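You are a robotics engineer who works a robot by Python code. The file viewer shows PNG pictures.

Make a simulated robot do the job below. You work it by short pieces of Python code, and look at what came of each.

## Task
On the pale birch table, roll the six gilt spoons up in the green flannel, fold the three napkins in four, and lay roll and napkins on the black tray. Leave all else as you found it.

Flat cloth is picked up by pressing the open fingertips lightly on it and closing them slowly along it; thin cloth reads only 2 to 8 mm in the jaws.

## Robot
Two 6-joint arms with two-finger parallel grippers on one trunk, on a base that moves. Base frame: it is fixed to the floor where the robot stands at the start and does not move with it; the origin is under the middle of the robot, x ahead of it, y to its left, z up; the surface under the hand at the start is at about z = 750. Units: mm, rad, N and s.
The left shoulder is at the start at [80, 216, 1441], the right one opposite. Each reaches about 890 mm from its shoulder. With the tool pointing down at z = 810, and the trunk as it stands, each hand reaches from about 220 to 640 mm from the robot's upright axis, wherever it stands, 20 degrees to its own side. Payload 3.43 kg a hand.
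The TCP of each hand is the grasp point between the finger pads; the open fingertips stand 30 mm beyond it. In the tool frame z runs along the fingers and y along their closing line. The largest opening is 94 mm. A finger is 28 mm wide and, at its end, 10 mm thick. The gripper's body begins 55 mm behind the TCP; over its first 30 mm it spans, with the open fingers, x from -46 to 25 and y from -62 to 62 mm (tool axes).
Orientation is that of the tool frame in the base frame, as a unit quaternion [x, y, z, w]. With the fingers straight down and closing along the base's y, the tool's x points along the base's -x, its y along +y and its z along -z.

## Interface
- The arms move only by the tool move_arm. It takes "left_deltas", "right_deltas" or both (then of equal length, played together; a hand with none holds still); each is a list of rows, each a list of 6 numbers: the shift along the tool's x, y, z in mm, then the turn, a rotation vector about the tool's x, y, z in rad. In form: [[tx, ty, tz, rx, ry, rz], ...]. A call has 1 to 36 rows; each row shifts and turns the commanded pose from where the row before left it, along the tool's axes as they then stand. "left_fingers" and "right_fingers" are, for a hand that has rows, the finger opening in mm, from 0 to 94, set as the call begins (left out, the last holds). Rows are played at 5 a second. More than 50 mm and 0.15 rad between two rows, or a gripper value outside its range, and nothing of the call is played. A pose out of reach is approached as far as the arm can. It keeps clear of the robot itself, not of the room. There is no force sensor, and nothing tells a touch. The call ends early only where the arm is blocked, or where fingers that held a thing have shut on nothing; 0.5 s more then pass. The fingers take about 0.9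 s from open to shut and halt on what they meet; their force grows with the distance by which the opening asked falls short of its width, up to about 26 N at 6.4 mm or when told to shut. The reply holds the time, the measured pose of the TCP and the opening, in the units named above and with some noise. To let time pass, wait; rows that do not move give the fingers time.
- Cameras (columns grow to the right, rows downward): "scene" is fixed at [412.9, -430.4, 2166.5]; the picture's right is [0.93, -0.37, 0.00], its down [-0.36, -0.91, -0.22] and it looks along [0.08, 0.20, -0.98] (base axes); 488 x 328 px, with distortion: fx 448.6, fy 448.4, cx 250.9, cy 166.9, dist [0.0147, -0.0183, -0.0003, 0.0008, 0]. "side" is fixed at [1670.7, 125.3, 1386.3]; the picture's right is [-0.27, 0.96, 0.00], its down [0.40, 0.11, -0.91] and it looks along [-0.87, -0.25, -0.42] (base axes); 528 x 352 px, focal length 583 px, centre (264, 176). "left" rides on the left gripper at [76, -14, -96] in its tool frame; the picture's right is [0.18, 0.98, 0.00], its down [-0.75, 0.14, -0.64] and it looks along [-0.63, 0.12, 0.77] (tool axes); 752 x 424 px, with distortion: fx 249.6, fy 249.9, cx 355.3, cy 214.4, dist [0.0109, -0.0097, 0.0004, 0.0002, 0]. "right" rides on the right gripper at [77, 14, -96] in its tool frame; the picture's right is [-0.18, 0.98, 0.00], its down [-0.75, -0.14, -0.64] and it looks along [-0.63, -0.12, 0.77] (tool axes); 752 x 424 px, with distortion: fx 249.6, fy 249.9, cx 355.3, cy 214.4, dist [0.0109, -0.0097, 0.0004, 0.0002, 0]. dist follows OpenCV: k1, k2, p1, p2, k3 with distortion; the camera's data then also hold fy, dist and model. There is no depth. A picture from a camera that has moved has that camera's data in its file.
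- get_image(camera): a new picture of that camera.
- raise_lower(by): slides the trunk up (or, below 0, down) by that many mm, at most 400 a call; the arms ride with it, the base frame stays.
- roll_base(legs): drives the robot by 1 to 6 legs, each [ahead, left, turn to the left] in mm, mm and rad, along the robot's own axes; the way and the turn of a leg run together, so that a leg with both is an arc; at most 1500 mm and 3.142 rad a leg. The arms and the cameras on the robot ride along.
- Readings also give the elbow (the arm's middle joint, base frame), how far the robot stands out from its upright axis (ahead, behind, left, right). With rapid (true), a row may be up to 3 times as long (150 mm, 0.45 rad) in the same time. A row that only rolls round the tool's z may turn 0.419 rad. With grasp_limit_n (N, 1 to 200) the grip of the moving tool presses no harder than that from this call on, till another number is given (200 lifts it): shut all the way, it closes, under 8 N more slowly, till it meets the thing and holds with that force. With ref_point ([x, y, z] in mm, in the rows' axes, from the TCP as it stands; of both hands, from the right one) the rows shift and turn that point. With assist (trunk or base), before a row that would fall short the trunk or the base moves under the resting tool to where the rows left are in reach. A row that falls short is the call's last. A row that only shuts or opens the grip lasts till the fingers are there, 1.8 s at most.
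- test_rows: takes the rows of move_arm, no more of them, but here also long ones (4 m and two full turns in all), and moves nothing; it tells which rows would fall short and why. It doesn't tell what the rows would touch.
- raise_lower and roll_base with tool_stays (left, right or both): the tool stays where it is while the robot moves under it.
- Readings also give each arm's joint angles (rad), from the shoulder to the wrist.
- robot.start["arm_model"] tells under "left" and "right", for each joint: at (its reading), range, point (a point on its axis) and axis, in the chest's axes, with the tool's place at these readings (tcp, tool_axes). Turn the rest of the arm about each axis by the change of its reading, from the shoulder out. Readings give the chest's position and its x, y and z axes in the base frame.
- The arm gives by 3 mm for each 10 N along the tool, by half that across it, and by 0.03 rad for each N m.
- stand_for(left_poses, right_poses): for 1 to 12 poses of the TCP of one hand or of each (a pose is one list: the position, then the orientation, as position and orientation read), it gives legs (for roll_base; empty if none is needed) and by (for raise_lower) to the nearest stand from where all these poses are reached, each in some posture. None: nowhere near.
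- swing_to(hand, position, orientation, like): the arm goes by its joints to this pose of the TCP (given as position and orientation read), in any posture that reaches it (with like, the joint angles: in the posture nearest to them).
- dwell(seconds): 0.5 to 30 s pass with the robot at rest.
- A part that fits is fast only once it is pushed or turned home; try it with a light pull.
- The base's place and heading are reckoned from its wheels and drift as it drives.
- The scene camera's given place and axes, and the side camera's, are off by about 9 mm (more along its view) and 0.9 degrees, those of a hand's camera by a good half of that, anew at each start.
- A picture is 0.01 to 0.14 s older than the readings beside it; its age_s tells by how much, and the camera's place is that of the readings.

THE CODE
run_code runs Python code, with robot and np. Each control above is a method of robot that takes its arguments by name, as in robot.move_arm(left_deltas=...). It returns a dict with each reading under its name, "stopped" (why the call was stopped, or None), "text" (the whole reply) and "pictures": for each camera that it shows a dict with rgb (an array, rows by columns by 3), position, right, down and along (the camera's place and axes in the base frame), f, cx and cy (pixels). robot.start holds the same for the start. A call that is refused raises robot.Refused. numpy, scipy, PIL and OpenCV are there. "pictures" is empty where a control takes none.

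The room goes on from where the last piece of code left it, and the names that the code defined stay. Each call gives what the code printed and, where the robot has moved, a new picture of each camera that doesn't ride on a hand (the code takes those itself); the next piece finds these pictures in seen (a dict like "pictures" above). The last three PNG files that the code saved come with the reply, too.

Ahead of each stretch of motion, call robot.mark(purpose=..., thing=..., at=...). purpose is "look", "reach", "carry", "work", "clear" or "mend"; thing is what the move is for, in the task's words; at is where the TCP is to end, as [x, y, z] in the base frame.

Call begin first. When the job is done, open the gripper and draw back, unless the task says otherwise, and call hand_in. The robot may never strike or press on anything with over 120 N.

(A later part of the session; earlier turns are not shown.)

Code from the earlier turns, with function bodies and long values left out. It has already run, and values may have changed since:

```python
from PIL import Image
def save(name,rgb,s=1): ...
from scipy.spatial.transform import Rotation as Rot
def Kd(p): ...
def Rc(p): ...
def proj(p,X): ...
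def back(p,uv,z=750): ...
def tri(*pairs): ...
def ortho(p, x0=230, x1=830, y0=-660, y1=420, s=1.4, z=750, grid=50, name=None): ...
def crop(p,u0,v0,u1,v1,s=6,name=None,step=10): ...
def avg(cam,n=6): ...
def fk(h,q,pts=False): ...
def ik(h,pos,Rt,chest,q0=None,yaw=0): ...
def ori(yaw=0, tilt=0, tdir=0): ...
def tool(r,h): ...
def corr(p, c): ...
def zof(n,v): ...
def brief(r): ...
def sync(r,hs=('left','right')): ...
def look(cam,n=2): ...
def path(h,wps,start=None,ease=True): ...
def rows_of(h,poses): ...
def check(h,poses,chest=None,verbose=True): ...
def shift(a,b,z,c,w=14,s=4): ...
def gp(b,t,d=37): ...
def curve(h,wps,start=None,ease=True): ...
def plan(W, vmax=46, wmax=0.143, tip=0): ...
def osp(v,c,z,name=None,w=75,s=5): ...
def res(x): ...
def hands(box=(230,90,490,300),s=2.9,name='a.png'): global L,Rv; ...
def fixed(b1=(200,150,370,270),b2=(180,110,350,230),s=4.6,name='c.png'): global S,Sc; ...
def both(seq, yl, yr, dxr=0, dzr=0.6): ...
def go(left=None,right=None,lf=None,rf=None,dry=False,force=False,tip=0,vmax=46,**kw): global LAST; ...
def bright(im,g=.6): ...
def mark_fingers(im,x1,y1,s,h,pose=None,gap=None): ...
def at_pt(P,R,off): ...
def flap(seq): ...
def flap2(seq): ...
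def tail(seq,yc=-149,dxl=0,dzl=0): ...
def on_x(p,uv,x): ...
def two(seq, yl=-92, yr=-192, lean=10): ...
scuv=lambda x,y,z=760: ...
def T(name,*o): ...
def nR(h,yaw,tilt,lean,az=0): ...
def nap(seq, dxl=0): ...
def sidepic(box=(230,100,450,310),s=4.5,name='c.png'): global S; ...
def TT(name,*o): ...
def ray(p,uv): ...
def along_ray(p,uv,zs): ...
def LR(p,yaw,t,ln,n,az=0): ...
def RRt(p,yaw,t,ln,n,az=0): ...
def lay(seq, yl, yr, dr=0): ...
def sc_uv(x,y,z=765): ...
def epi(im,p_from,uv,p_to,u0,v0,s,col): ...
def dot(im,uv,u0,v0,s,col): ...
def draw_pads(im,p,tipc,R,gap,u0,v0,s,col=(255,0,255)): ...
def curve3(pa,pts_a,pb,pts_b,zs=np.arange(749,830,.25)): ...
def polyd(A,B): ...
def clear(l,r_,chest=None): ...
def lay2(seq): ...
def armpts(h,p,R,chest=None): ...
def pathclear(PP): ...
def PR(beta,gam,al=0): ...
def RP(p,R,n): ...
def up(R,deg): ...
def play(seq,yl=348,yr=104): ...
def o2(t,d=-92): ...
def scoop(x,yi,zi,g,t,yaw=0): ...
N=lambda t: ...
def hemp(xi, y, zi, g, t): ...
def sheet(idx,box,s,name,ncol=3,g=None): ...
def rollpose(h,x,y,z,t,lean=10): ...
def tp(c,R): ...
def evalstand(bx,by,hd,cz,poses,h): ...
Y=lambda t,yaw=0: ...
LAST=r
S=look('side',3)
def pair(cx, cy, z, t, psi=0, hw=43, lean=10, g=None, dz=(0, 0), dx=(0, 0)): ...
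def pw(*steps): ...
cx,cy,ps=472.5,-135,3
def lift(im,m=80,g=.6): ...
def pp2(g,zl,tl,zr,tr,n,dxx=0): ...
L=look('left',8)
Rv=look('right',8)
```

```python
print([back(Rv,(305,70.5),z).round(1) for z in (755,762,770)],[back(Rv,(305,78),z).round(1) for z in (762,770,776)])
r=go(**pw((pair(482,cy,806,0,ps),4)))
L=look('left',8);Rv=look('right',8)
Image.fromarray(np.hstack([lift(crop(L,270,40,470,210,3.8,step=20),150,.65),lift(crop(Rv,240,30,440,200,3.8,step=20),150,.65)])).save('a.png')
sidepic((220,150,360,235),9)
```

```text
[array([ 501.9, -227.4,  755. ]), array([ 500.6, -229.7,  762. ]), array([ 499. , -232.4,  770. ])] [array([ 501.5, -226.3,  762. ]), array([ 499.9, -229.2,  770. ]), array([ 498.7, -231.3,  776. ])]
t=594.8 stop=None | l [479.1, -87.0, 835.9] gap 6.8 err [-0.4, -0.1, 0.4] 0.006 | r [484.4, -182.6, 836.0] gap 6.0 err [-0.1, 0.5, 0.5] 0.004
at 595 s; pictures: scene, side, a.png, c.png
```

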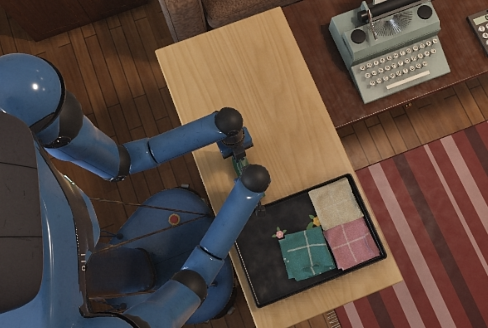

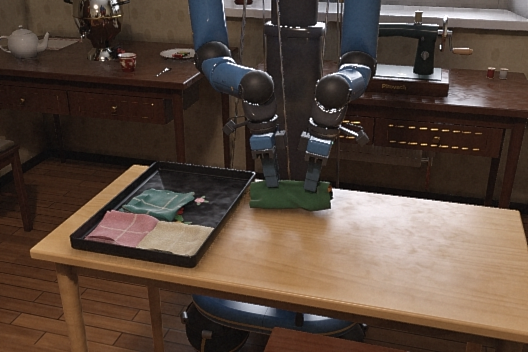

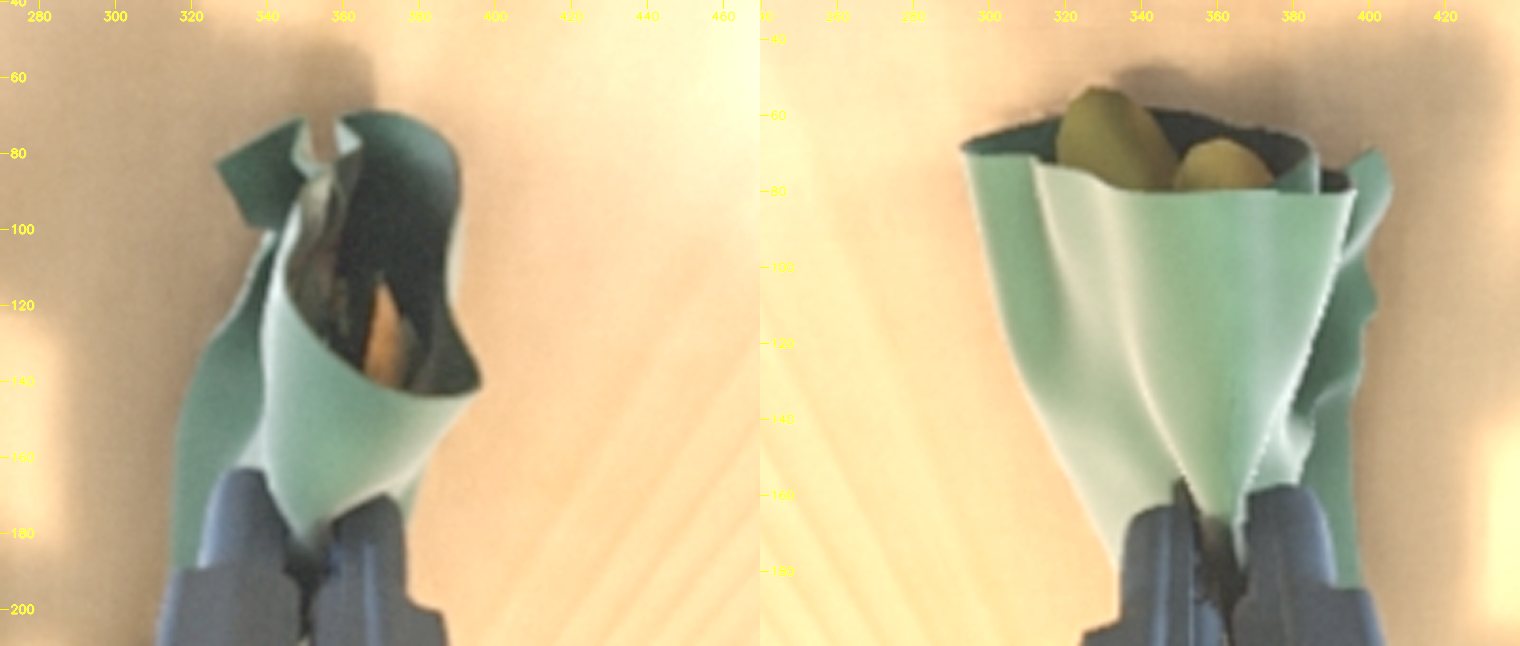

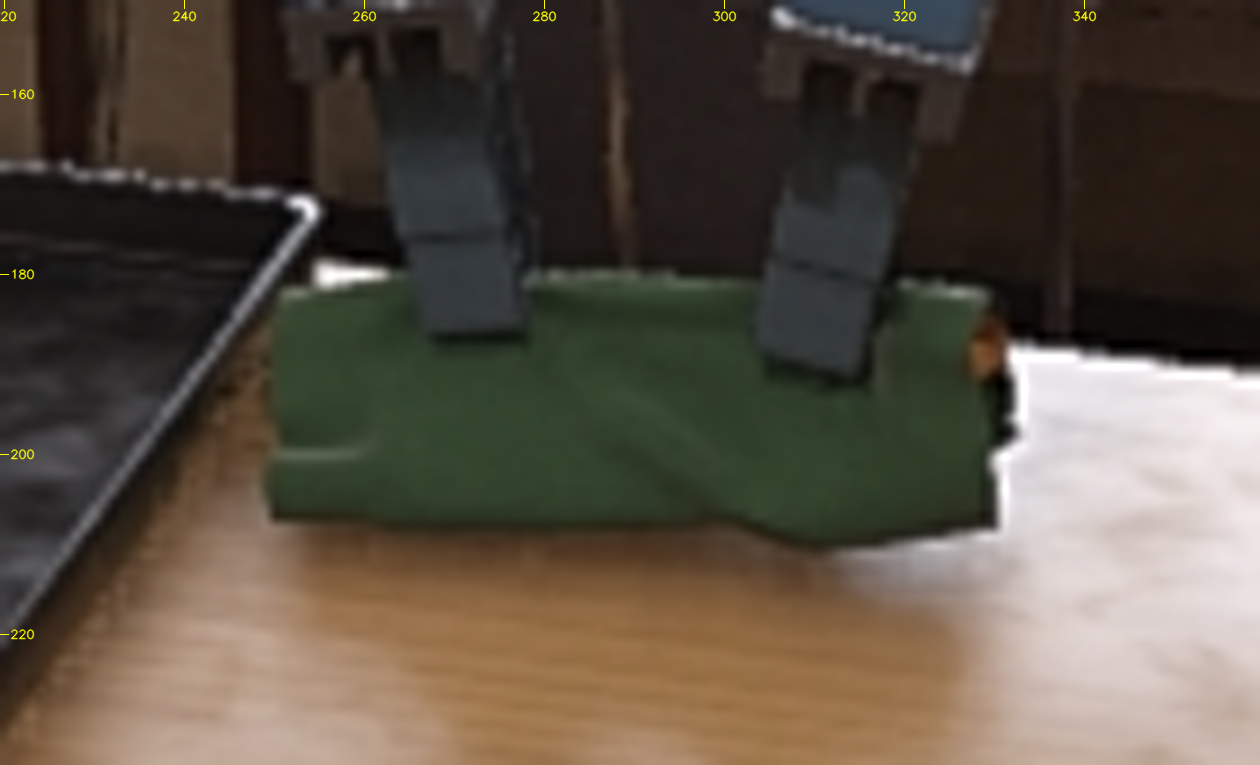

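```python
print(on_x(S,(254,207),500).round(),on_x(S,(280,207.8),495).round(),on_x(S,(312,210),487).round(),on_x(S,(329,208),487).round())
r=go(**pw((pair(484,cy,816,0,ps,dz=(-2.5,2.5)),4)))
L=look('left',8);Rv=look('right',8)
Image.fromarray(np.hstack([lift(crop(L,270,40,470,210,3.8,step=20),150,.65),lift(crop(Rv,240,30,440,200,3.8,step=20),150,.65)])).save('a.png')
sidepic((220,150,360,235),9)
```

```text
[ 500. -221.  748.] [ 495. -158.  752.] [487. -83. 753.] [487. -44. 764.]
t=596.5 stop=None | l [481.2, -87.3, 843.5] gap 6.8 err [-0.3, -0.4, 0.5] 0.006 | r [486.2, -182.3, 848.2] gap 6.0 err [-0.3, 0.8, 0.2] 0.005
at 597 s; pictures: scene, side, a.png, c.png
```

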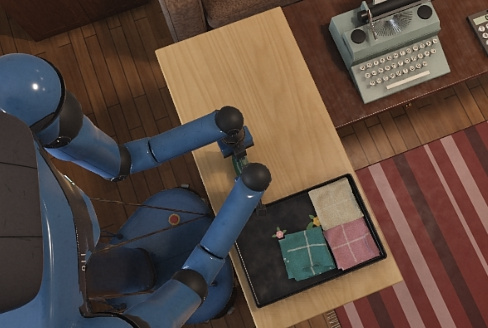

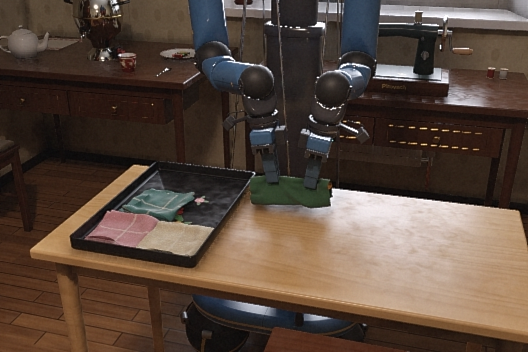

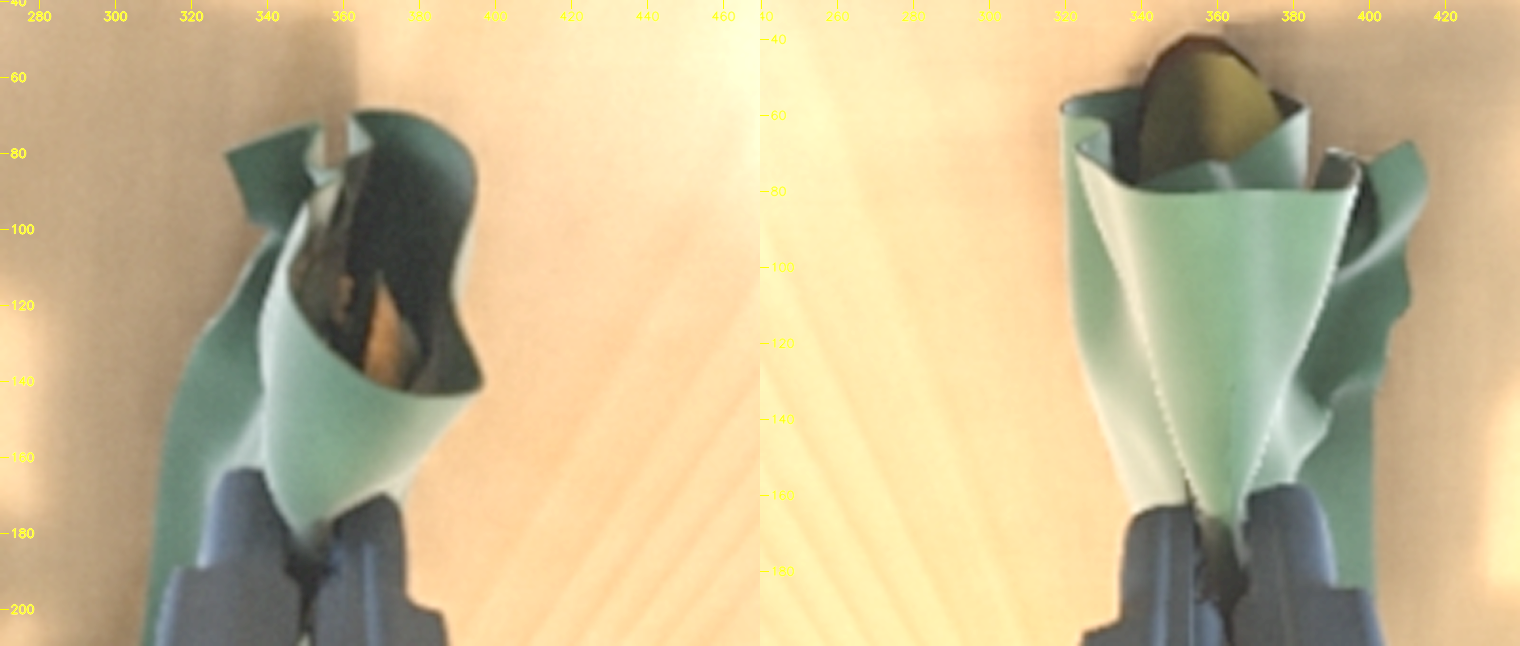

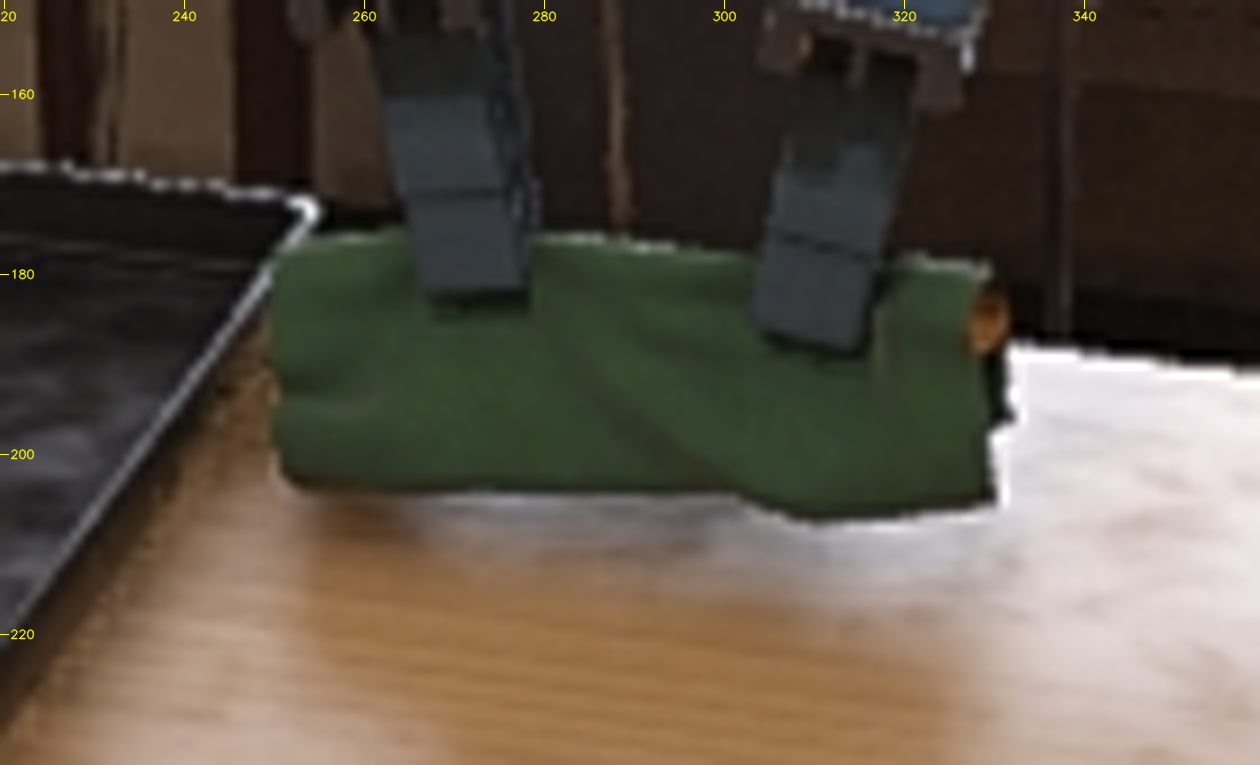

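```python
print([back(Rv,(356,39.5),z).round(1) for z in (756,762,768)],[back(Rv,(338,53),z).round(1) for z in (762,768,775)],[back(Rv,(360,80),z).round(1) for z in (820,828)])
print(on_x(S,(256,204),486).round(),on_x(S,(280,204),486).round(),on_x(S,(312,207),484).round(),on_x(S,(329,205),484).round())
def sling(cx,cy,z,t,psi=0,rho=0,dz=(-2.5,2.5)):
    o=pair(0,0,0,t,0,dz=dz);Q=Rot.from_euler('z',psi,degrees=True).as_matrix()@Rot.from_euler('x',-rho,degrees=True).as_matrix()
    return {h:(np.array([cx,cy,z])+Q@c,Q@R) for h,(c,R) in o.items()}
print(sling(484,cy,850,0,3,4)['right'][0],sling(484,cy,850,0,3,4)['left'][0])
yp=-385
seq=[(sling(484,cy-3,850,0,3,4),6),(sling(483,-260,853,0,1,4),7),(sling(482,yp,850,0,0,4),7),(sling(482,yp,812,0,0,3),5),(sling(474,yp,801,4,0,1),3),(sling(456,yp,789,9,0,0),3),(sling(438,yp,781,15,0,0),3),(sling(424,yp,777,21,0,0),3),(sling(418,yp,800,17,0,0),3),(sling(420,yp,835,12,0,0),3)]
PP=go(**pw(*seq),dry=True);pathclear(PP)
```

```text
[array([ 481.6, -229. ,  756. ]), array([ 481.6, -230.5,  762. ]), array([ 481.6, -232.1,  768. ])] [array([ 492.9, -225.3,  762. ]), array([ 492.6, -227. ,  768. ]), array([ 492.1, -229.1,  775. ])] [array([ 482. , -231.2,  820. ]), array([ 482. , -234.3,  828. ])]
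[ 486. -220.  749.] [ 486. -160.  758.] [484. -84. 759.] [484. -44. 770.]
[ 486.23583722 -177.66231552  855.4934385 ] [481.76416278 -92.33768448 844.5065615 ]
left rows 43 max step 24 turn 0.036 ik err 0.2 margin 0.17 dq 0.07 elbow z 1017 [-0.89 -0.04  1.85 -0.05 -1.55 -0.71]
right rows 43 max step 24 turn 0.036 ik err 0.2 margin 0.10 dq 0.10 elbow z 1017 [ 0.   -0.39  2.18  0.17 -1.58 -1.57]
43 rows: every row is in reach
[86, 86, 86, 86, 85, 86, 86, 86, 86, 86, 86, 86, 86, 86, 86, 86, 86, 86, 86, 86, 86, 86]
at 597 s; pictures: scene, side
```

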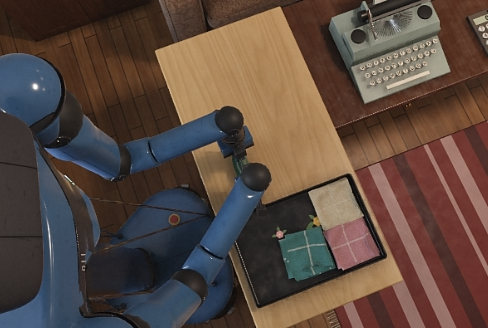

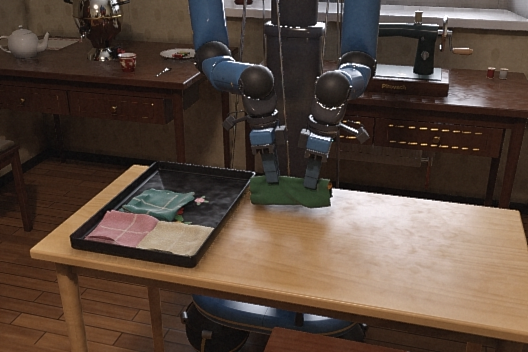

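```python
r=go(**pw((sling(484,cy,824,0,3,6),5)))
L=look('left',8);Rv=look('right',8)
Image.fromarray(np.hstack([lift(crop(L,270,40,470,210,3.8,step=20),150,.65),lift(crop(Rv,260,10,460,180,3.8,step=20),150,.65)])).save('a.png')
sidepic((220,150,360,235),9)
```

```text
t=598.0 stop=None | l [481.5, -84.3, 846.1] gap 6.8 err [0.2, -0.0, 0.2] 0.003 | r [486.1, -179.0, 860.7] gap 6.0 err [-0.2, 0.5, -0.2] 0.002
at 598 s; pictures: scene, side, a.png, c.png
```

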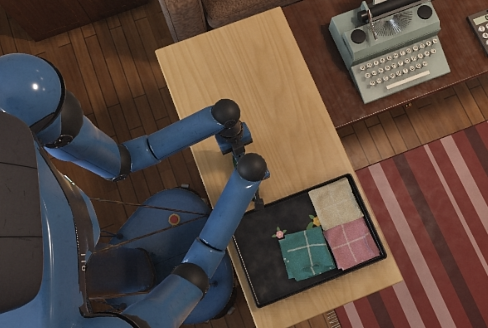

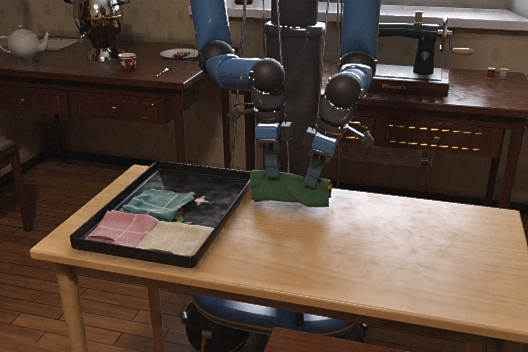

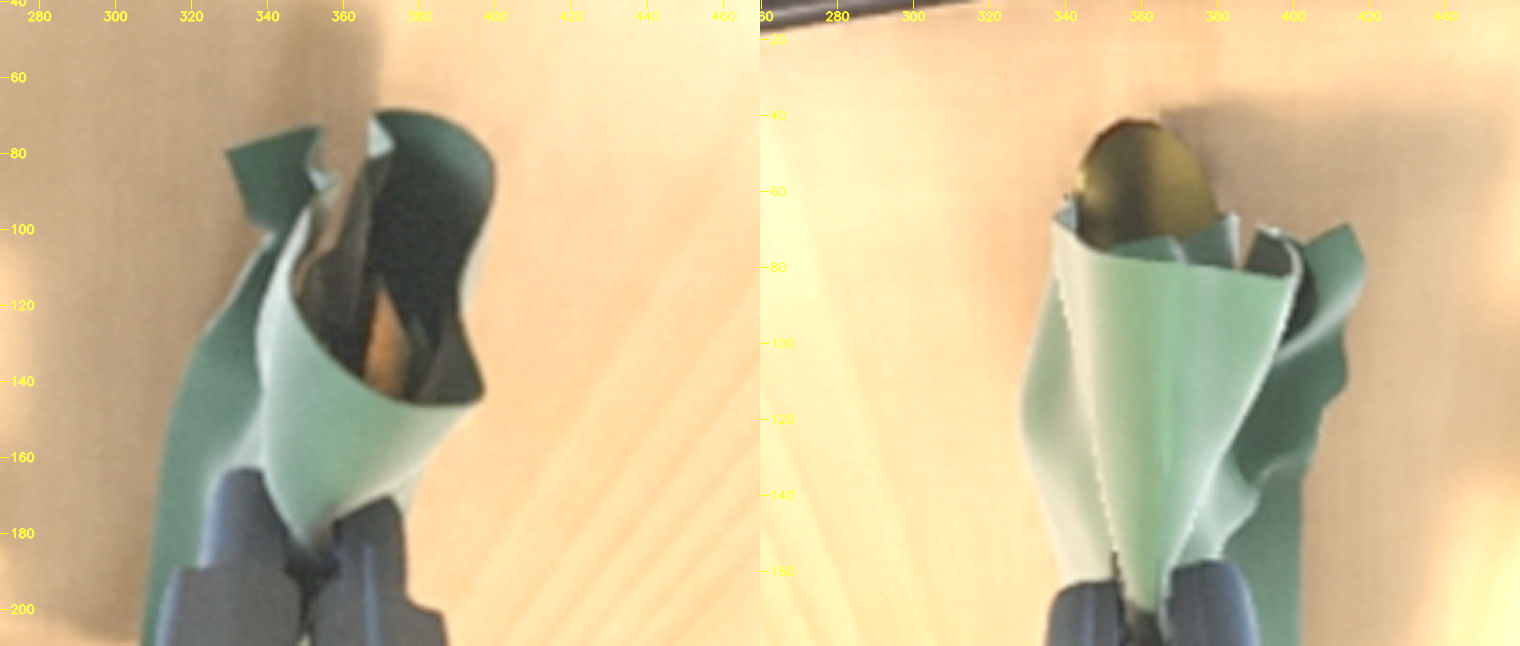

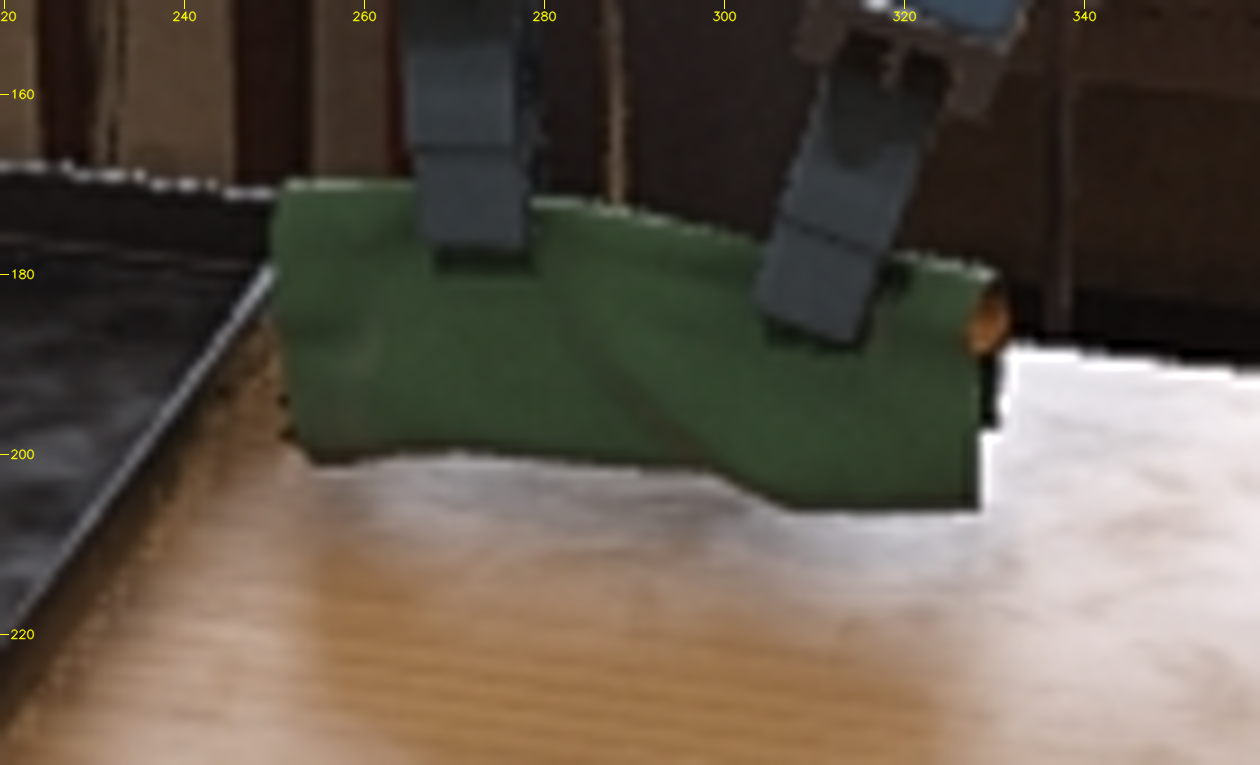

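```python
yp=-372
seq=[(sling(484,cy-2,858,0,3,6),6),(sling(482,-175,862,0,2.5,6),4),(sling(480,-325,860,0,0.5,6),8),(sling(479,yp,848,0,0,6),5)]
r=go(**pw(*seq))
L=look('left',4);Rv=look('right',4);Sc=look('scene',3)
Image.fromarray(np.hstack([lift(crop(L,180,10,500,260,2.4,step=20),200,.65),lift(crop(Rv,200,10,520,260,2.4,step=20),200,.65)])).save('a.png')
sidepic((110,120,280,240),8)
A=ortho(L,340,560,-560,-230,s=2.3,z=757,grid=20);B=ortho(Rv,340,560,-560,-230,s=2.3,z=757,grid=20)
Image.fromarray(lift(np.hstack([A,B]),220,.7)).save('b.png')
```

```text
left rows 23 max step 22 turn 0.005 ik err 0.1 margin 0.15 dq 0.06 elbow z 1017 [-0.62  0.11  1.71  0.23 -1.65 -0.92]
right rows 23 max step 22 turn 0.005 ik err 0.1 margin 0.07 dq 0.06 elbow z 1017 [-0.11 -0.07  1.98  0.07 -1.91 -1.43]
t=603.2 stop=None | l [479.0, -321.1, 870.4] gap 6.8 err [0.0, 0.1, 0.5] 0.004 | r [478.6, -416.3, 885.3] gap 6.0 err [-0.4, 0.3, 0.4] 0.005
at 604 s; pictures: scene, side, a.png, c.png, b.png
```

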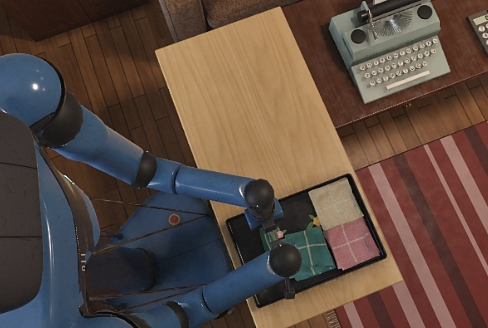

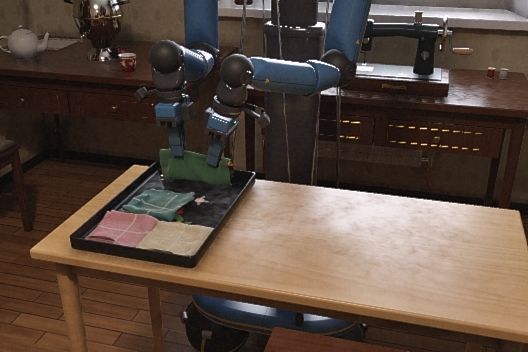

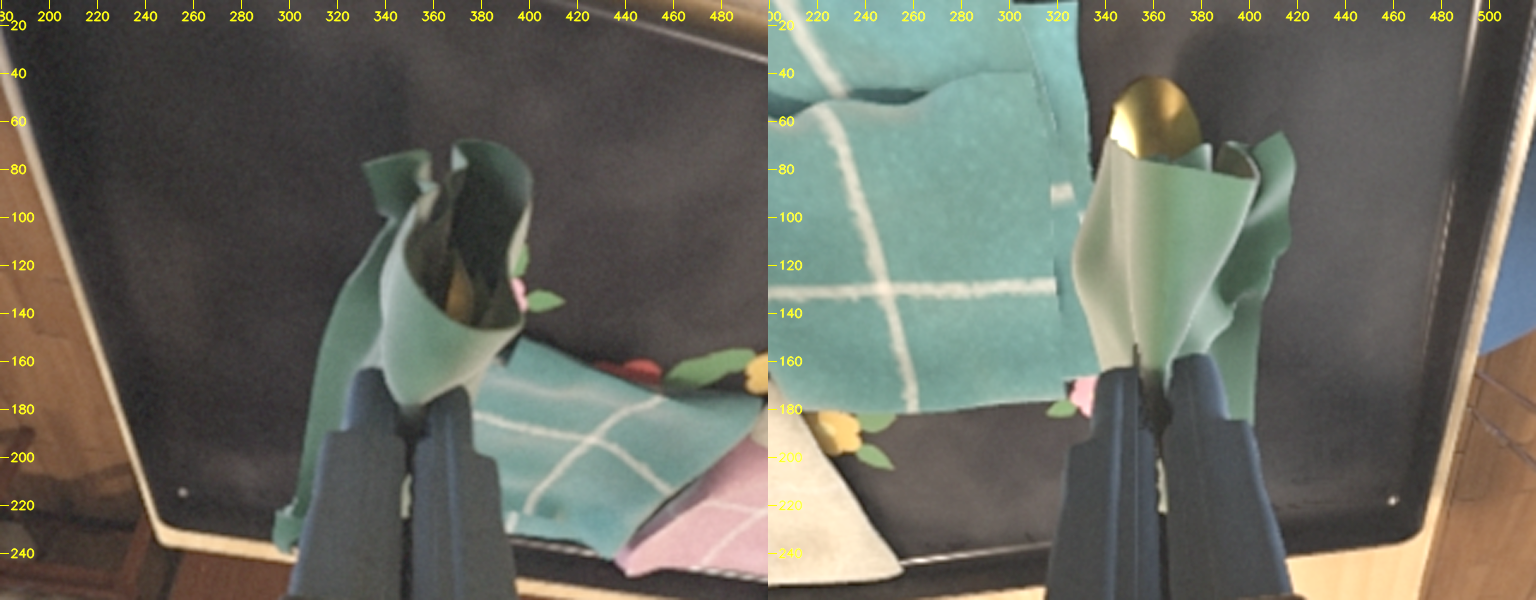

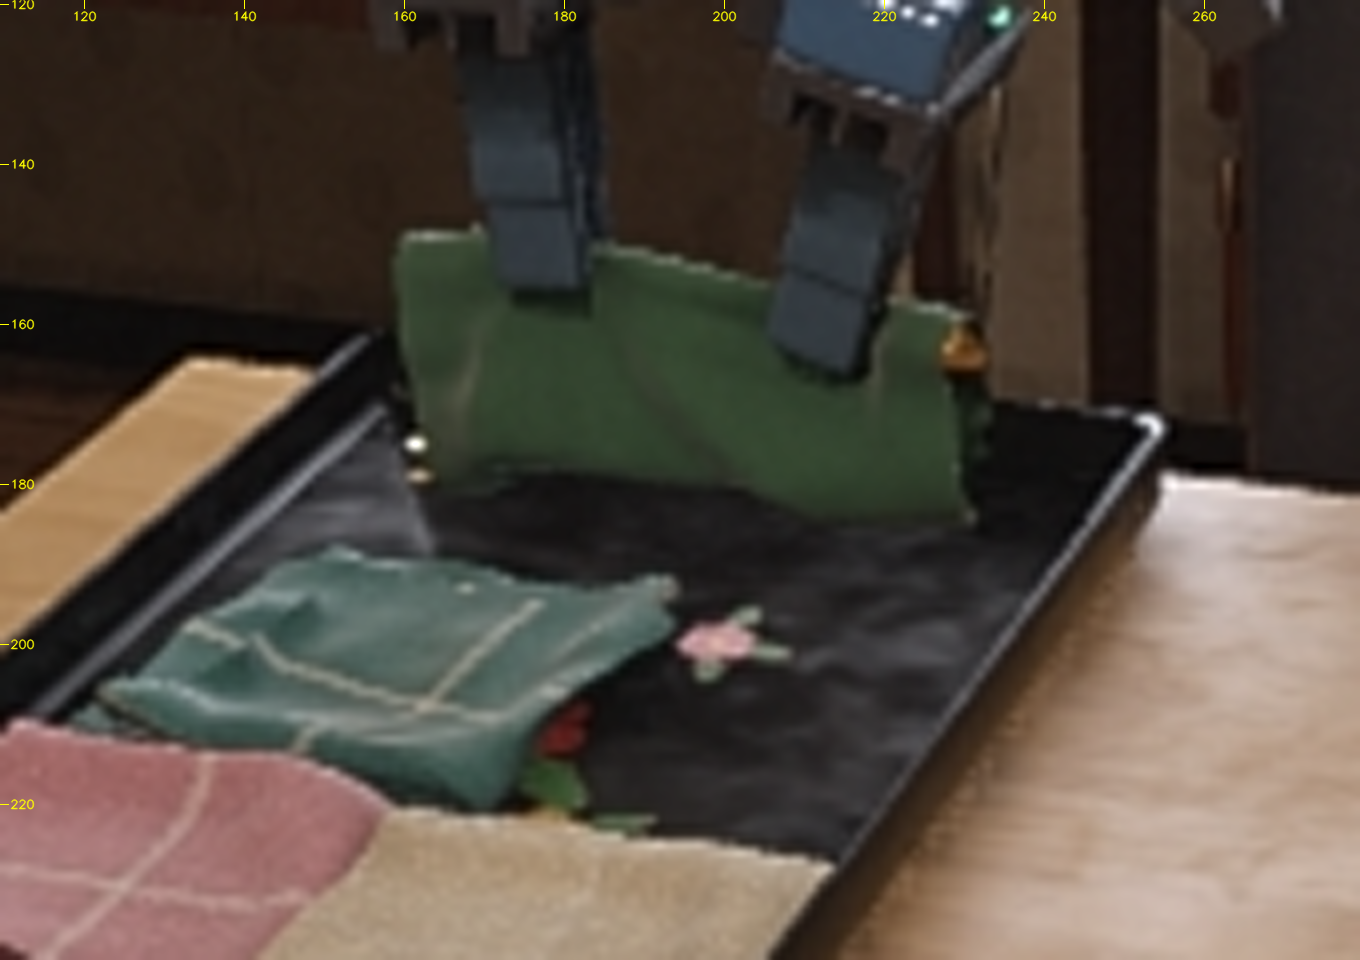

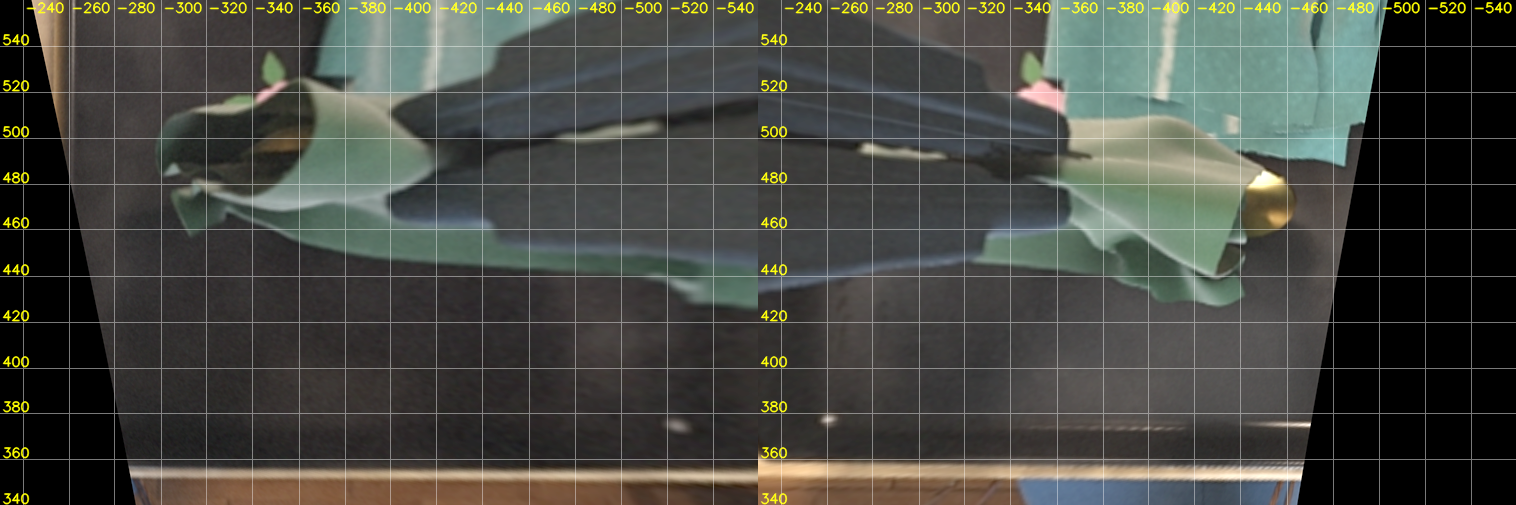

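```python
yp=-380
seq=[(sling(477,yp,826,0,0,6),4),(sling(464,yp,813,4,0,3),3),(sling(444,yp,803,9,0,0),3),(sling(428,yp,794,14,0,0),3)]
r=go(**pw(*seq))
L=look('left',4);Rv=look('right',4);Sc=look('scene',3)
Image.fromarray(np.hstack([lift(crop(L,260,30,480,230,3.5,step=20),200,.65),lift(crop(Rv,230,20,450,220,3.5,step=20),200,.65)])).save('a.png')
sidepic((110,120,280,240),8)
```

```text
left rows 13 max step 9 turn 0.037 ik err 0.1 margin 0.36 dq 0.04 elbow z 1017 [-0.88 -0.06  1.74 -0.07 -1.39 -0.71]
right rows 13 max step 9 turn 0.037 ik err 0.1 margin 0.11 dq 0.06 elbow z 1017 [-0.02 -0.39  2.05  0.17 -1.41 -1.58]
t=606.6 stop=None | l [420.9, -332.5, 821.2] gap 6.8 err [0.0, -0.7, 1.0] 0.004 | r [420.4, -428.2, 825.6] gap 2.0 err [-0.5, 0.0, 0.4] 0.005
at 607 s; pictures: scene, side, a.png, c.png
```

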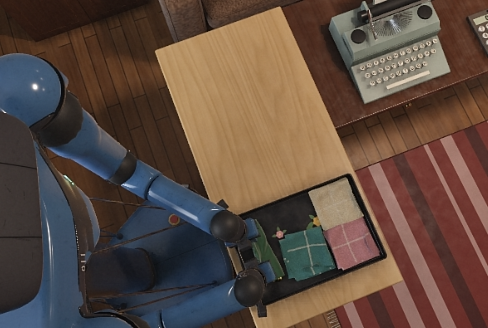

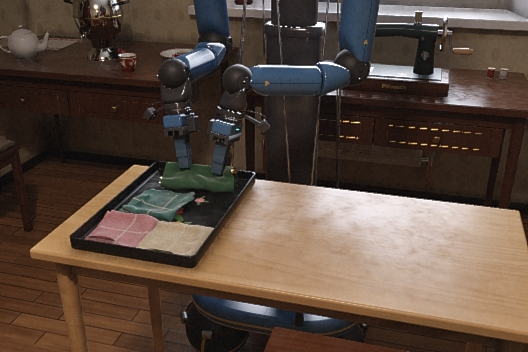

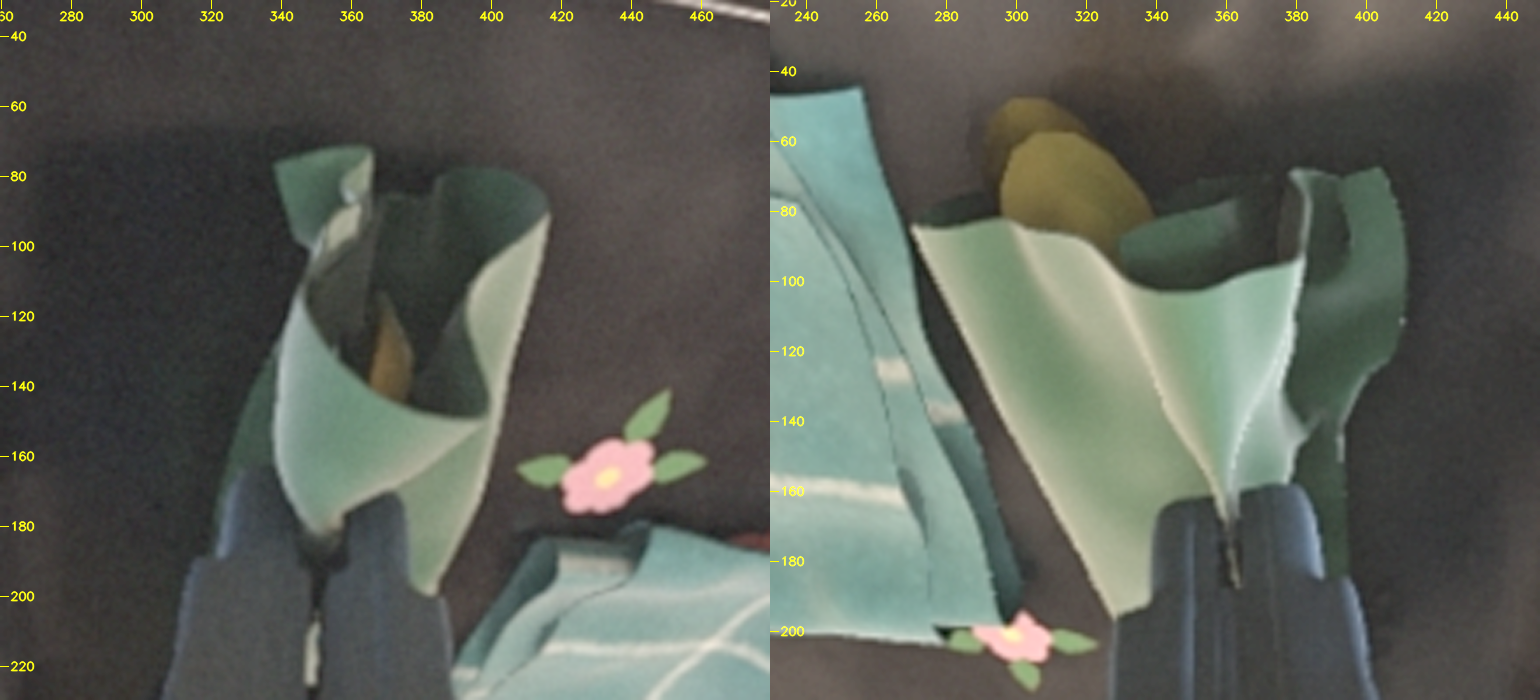

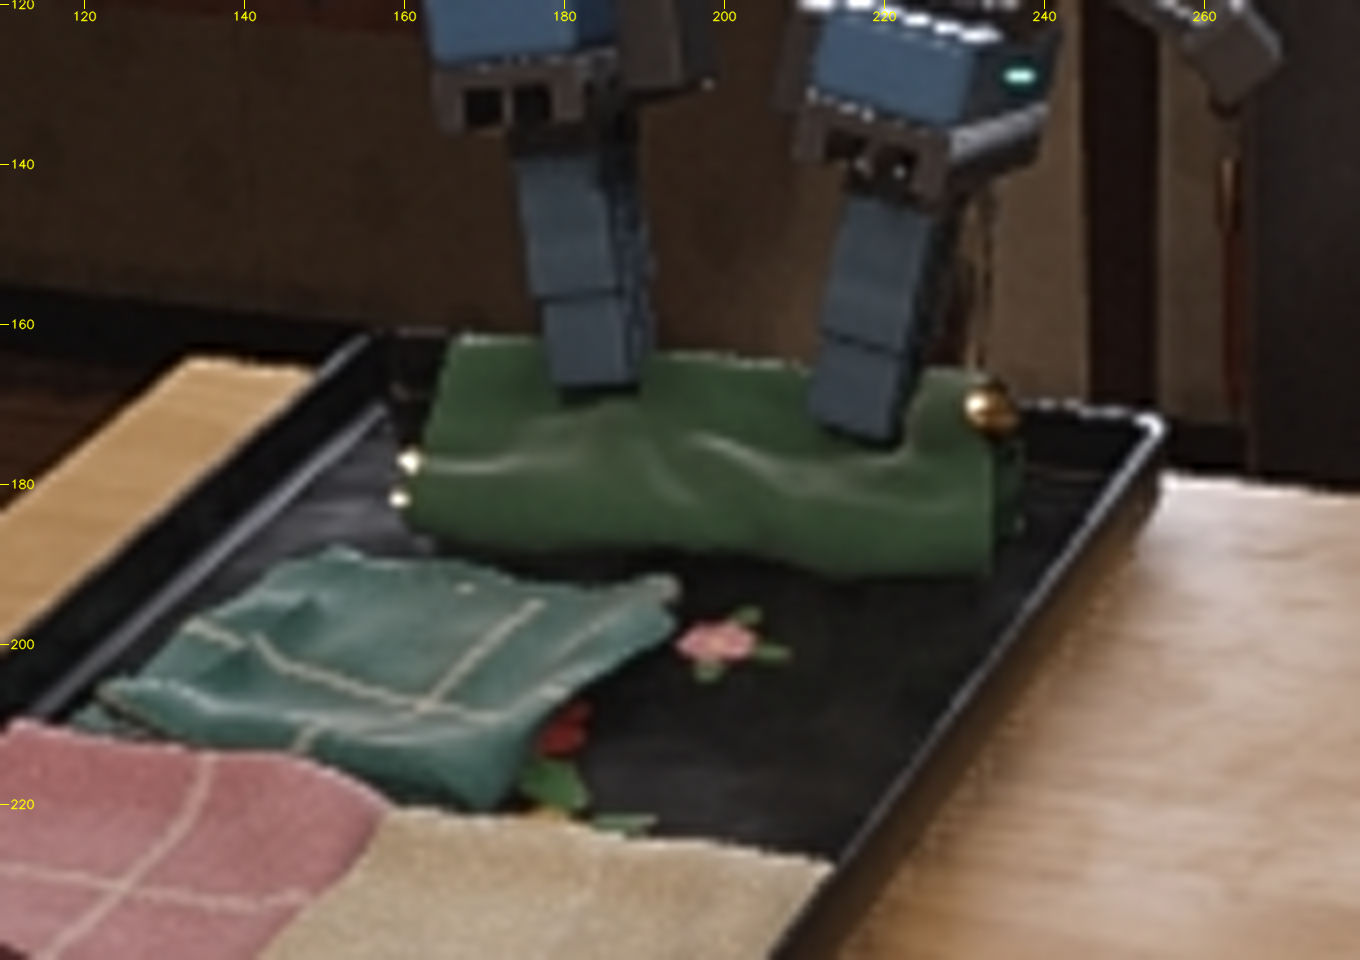

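```python
for nm,p,uv in [('R tail corner',Rv,(405,68)),('R tail side',Rv,(411,115)),('R tail side2',Rv,(393,150)),('R tail3',Rv,(395,185)),('R edge a',Rv,(380,68)),('R flap',Rv,(330,88)),('R far',Rv,(271,84)),('bowl1',Rv,(303,47)),('bowl2',Rv,(313,57)),('L tail corner',L,(338,77)),('L tail c2',L,(366,72)),('L tail side',L,(323,165)),('L far',L,(416,90))]:
    print(nm,[back(p,uv,z).round().tolist() for z in (757,770,785)])
L=look('left',16);Rv=look('right',16)
Image.fromarray(lift(crop(Rv,260,35,430,200,6,step=20),120,.65)).save('a.png')
Image.fromarray(lift(crop(L,290,55,430,250,5,step=20),120,.65)).save('b.png')
```

```text
R tail corner [[406.0, -465.0, 757.0], [405.0, -470.0, 770.0], [403.0, -475.0, 785.0]]
R tail side [[403.0, -438.0, 757.0], [402.0, -445.0, 770.0], [401.0, -454.0, 785.0]]
R tail side2 [[416.0, -412.0, 757.0], [414.0, -422.0, 770.0], [411.0, -433.0, 785.0]]
R tail3 [[416.0, -378.0, 757.0], [414.0, -391.0, 770.0], [412.0, -405.0, 785.0]]
R edge a [[420.0, -466.0, 757.0], [417.0, -471.0, 770.0], [414.0, -476.0, 785.0]]
R flap [[451.0, -458.0, 757.0], [446.0, -463.0, 770.0], [439.0, -470.0, 785.0]]
R far [[489.0, -463.0, 757.0], [480.0, -468.0, 770.0], [470.0, -474.0, 785.0]]
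bowl1 [[460.0, -480.0, 757.0], [454.0, -484.0, 770.0], [447.0, -488.0, 785.0]]
bowl2 [[456.0, -475.0, 757.0], [450.0, -479.0, 770.0], [444.0, -484.0, 785.0]]
L tail corner [[421.0, -290.0, 757.0], [418.0, -285.0, 770.0], [414.0, -279.0, 785.0]]
L tail c2 [[436.0, -286.0, 757.0], [432.0, -281.0, 770.0], [427.0, -275.0, 785.0]]
L tail side [[418.0, -353.0, 757.0], [415.0, -342.0, 770.0], [412.0, -330.0, 785.0]]
L far [[470.0, -293.0, 757.0], [463.0, -287.0, 770.0], [454.0, -281.0, 785.0]]
at 607 s; pictures: a.png, b.png
```

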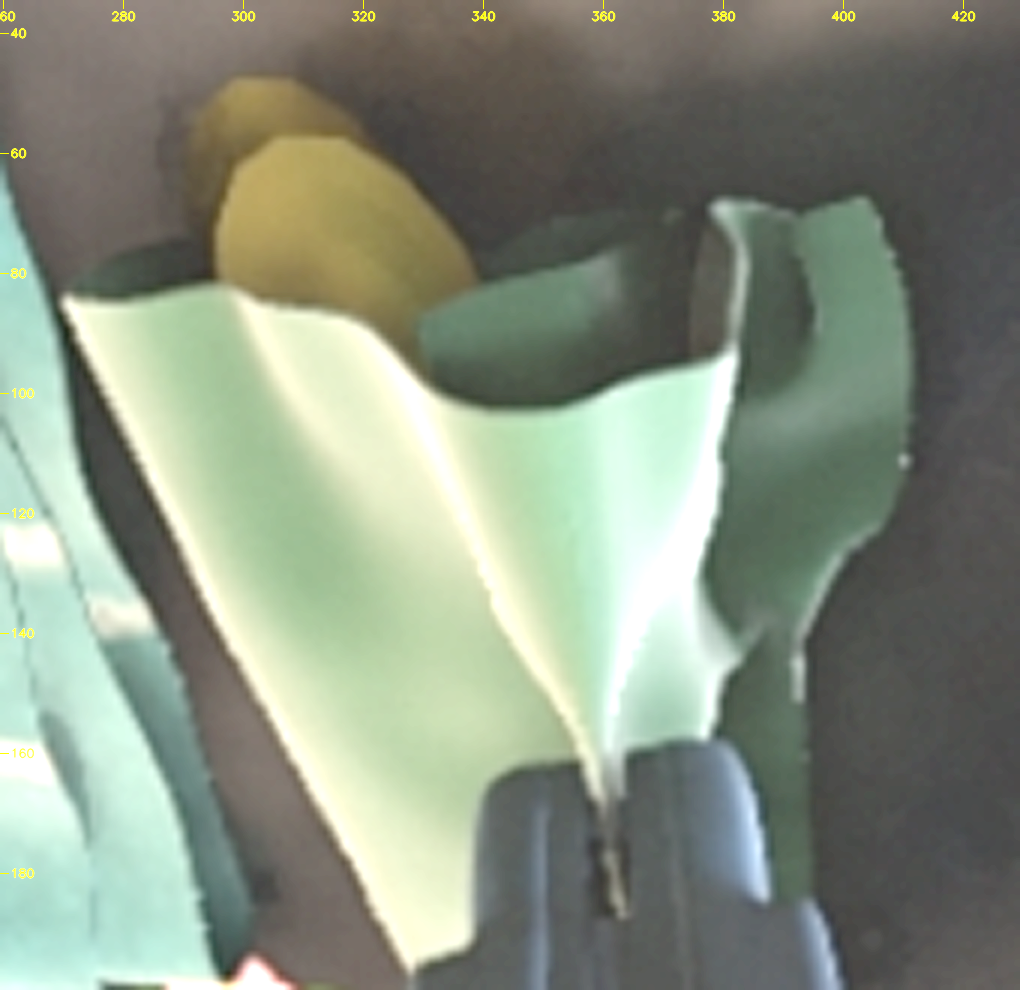

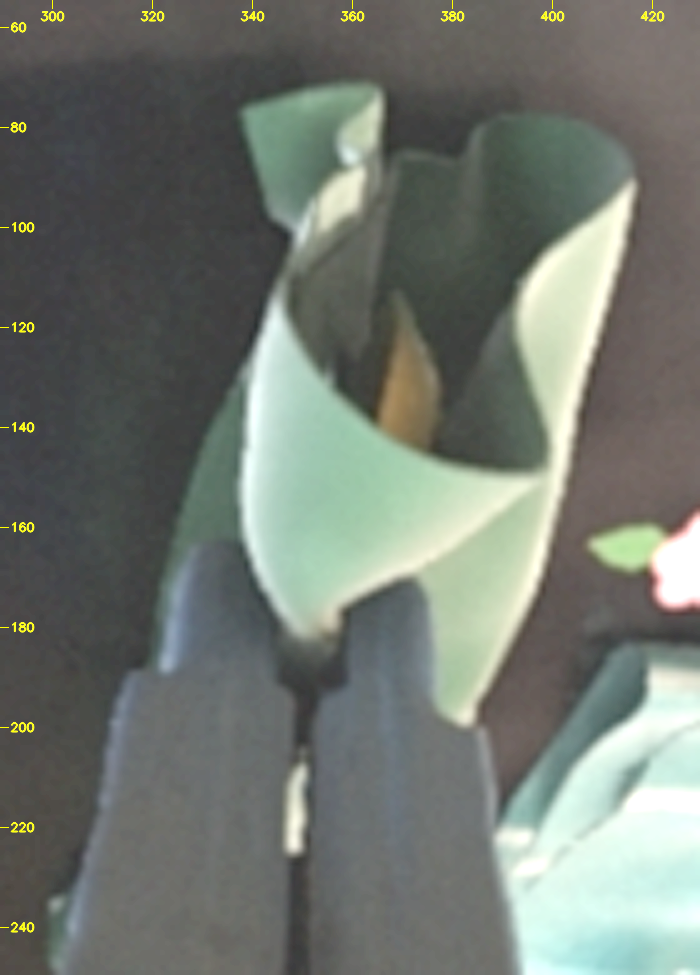

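```python
Image.fromarray(np.hstack([lift(crop(L,280,200,340,270,10,step=10),120,.65),lift(crop(Rv,375,170,435,240,10,step=10),120,.65)])).save('a.png')
for uvL in [(299,235),(300,240),(302,250)]:
    for uvR in [(405,68),(411,108)]:
        X,e=tri((L,uvL),(Rv,uvR));print(uvL,uvR,X.round(),e)
for x,z,t in [(465,795,30),(465,790,35),(440,784,28),(440,784,24),(415,778,21),(415,778,17)]:
    o=sling(x,yp,z,t)
    tx=robot.test_rows(**{h+'_deltas':rows_of(h,[(o[h][0]-30*o[h][1][:,2],o[h][1])]) for h in o})['text'];print(x,z,t,tx[:170])
```

```text
(299, 235) (405, 68) [ 405. -460.  746.] [array([2., 0.]), array([ 3.7, -0.5])]
(299, 235) (411, 108) [ 403. -443.  758.] [array([0.6, 0. ]), array([ 0.9, -0.1])]
(300, 240) (405, 68) [ 405. -462.  751.] [array([1.4, 0. ]), array([ 2.6, -0.4])]
(300, 240) (411, 108) [ 403. -445.  762.] [array([-0., -0.]), array([-0.,  0.])]
(302, 250) (405, 68) [ 406. -466.  761.] [array([0.2, 0. ]), array([ 0.3, -0.1])]
(302, 250) (411, 108) [ 403. -450.  771.] [array([-1.1,  0. ]), array([-2.1,  0.2])]
465 795 30 every row is in reach
465 790 35 every row is in reach
440 784 28 every row is in reach
440 784 24 every row is in reach
415 778 21 every row is in reach
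415 778 17 every row is in reach
at 607 s; pictures: scene, side, a.png
```

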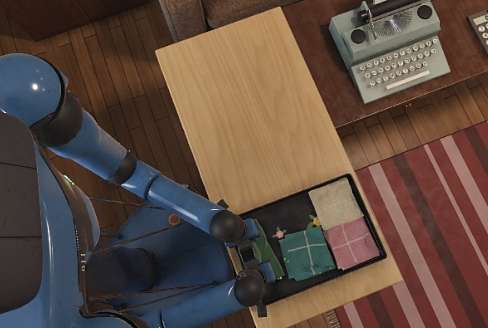

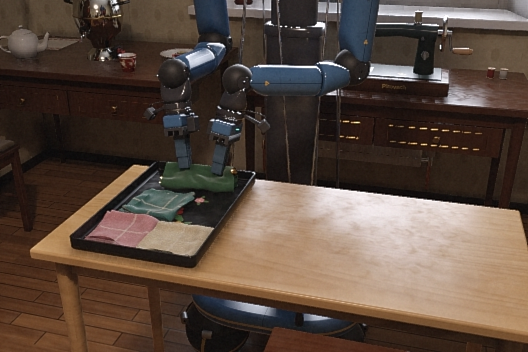

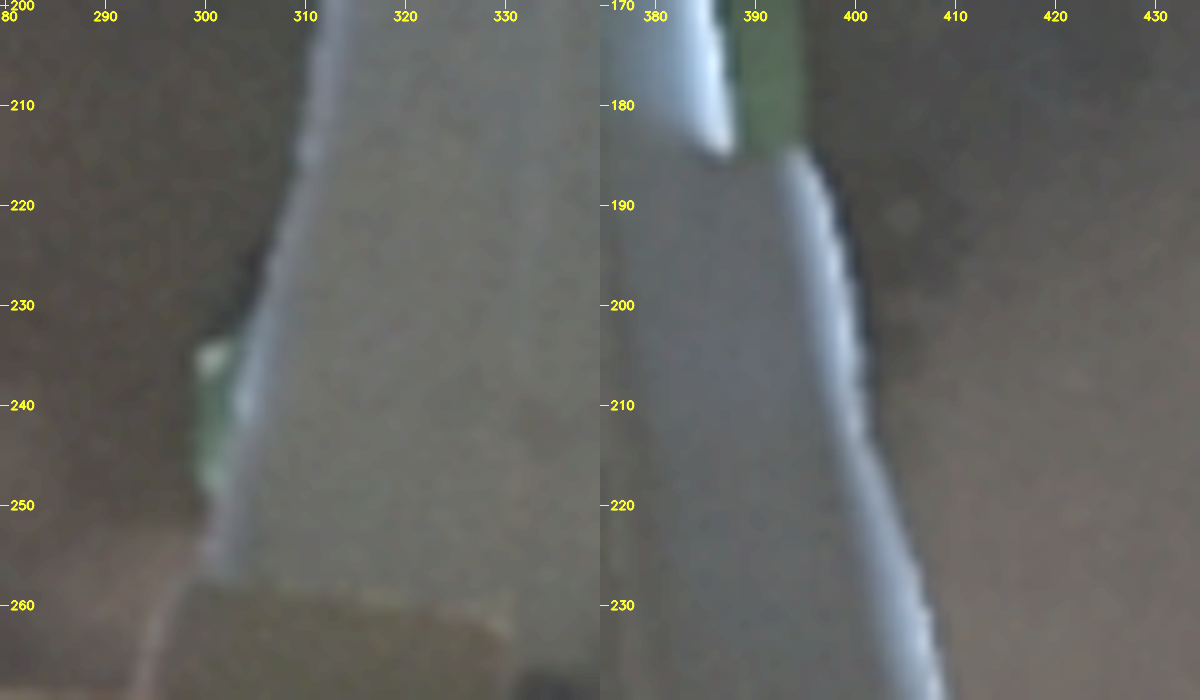

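```python
for x,z,t in [(450,804,35),(450,804,40),(450,804,45),(460,804,45),(460,790,45),(450,785,40),(440,780,35),(430,778,32),(420,776,28),(412,776,25)]:
    o=sling(x,yp,z,t)
    tx=robot.test_rows(**{h+'_deltas':rows_of(h,[(o[h][0]-30*o[h][1][:,2],o[h][1])]) for h in o})['text'];print(x,z,t,tx[:200])
```

```text
450 804 35 every row is in reach
450 804 40 every row is in reach
450 804 45 left hand would fall short: row 1 (row 1: the arm would meet the robot's body; short by 1.0 mm and 0.052 rad; no clear posture reaches the last pose from here; it does with the base -100.0 mm ahead an
460 804 45 every row is in reach
460 790 45 every row is in reach
450 785 40 every row is in reach
440 780 35 every row is in reach
430 778 32 every row is in reach
420 776 28 every row is in reach
412 776 25 every row is in reach
at 607 s; pictures: scene, side
```

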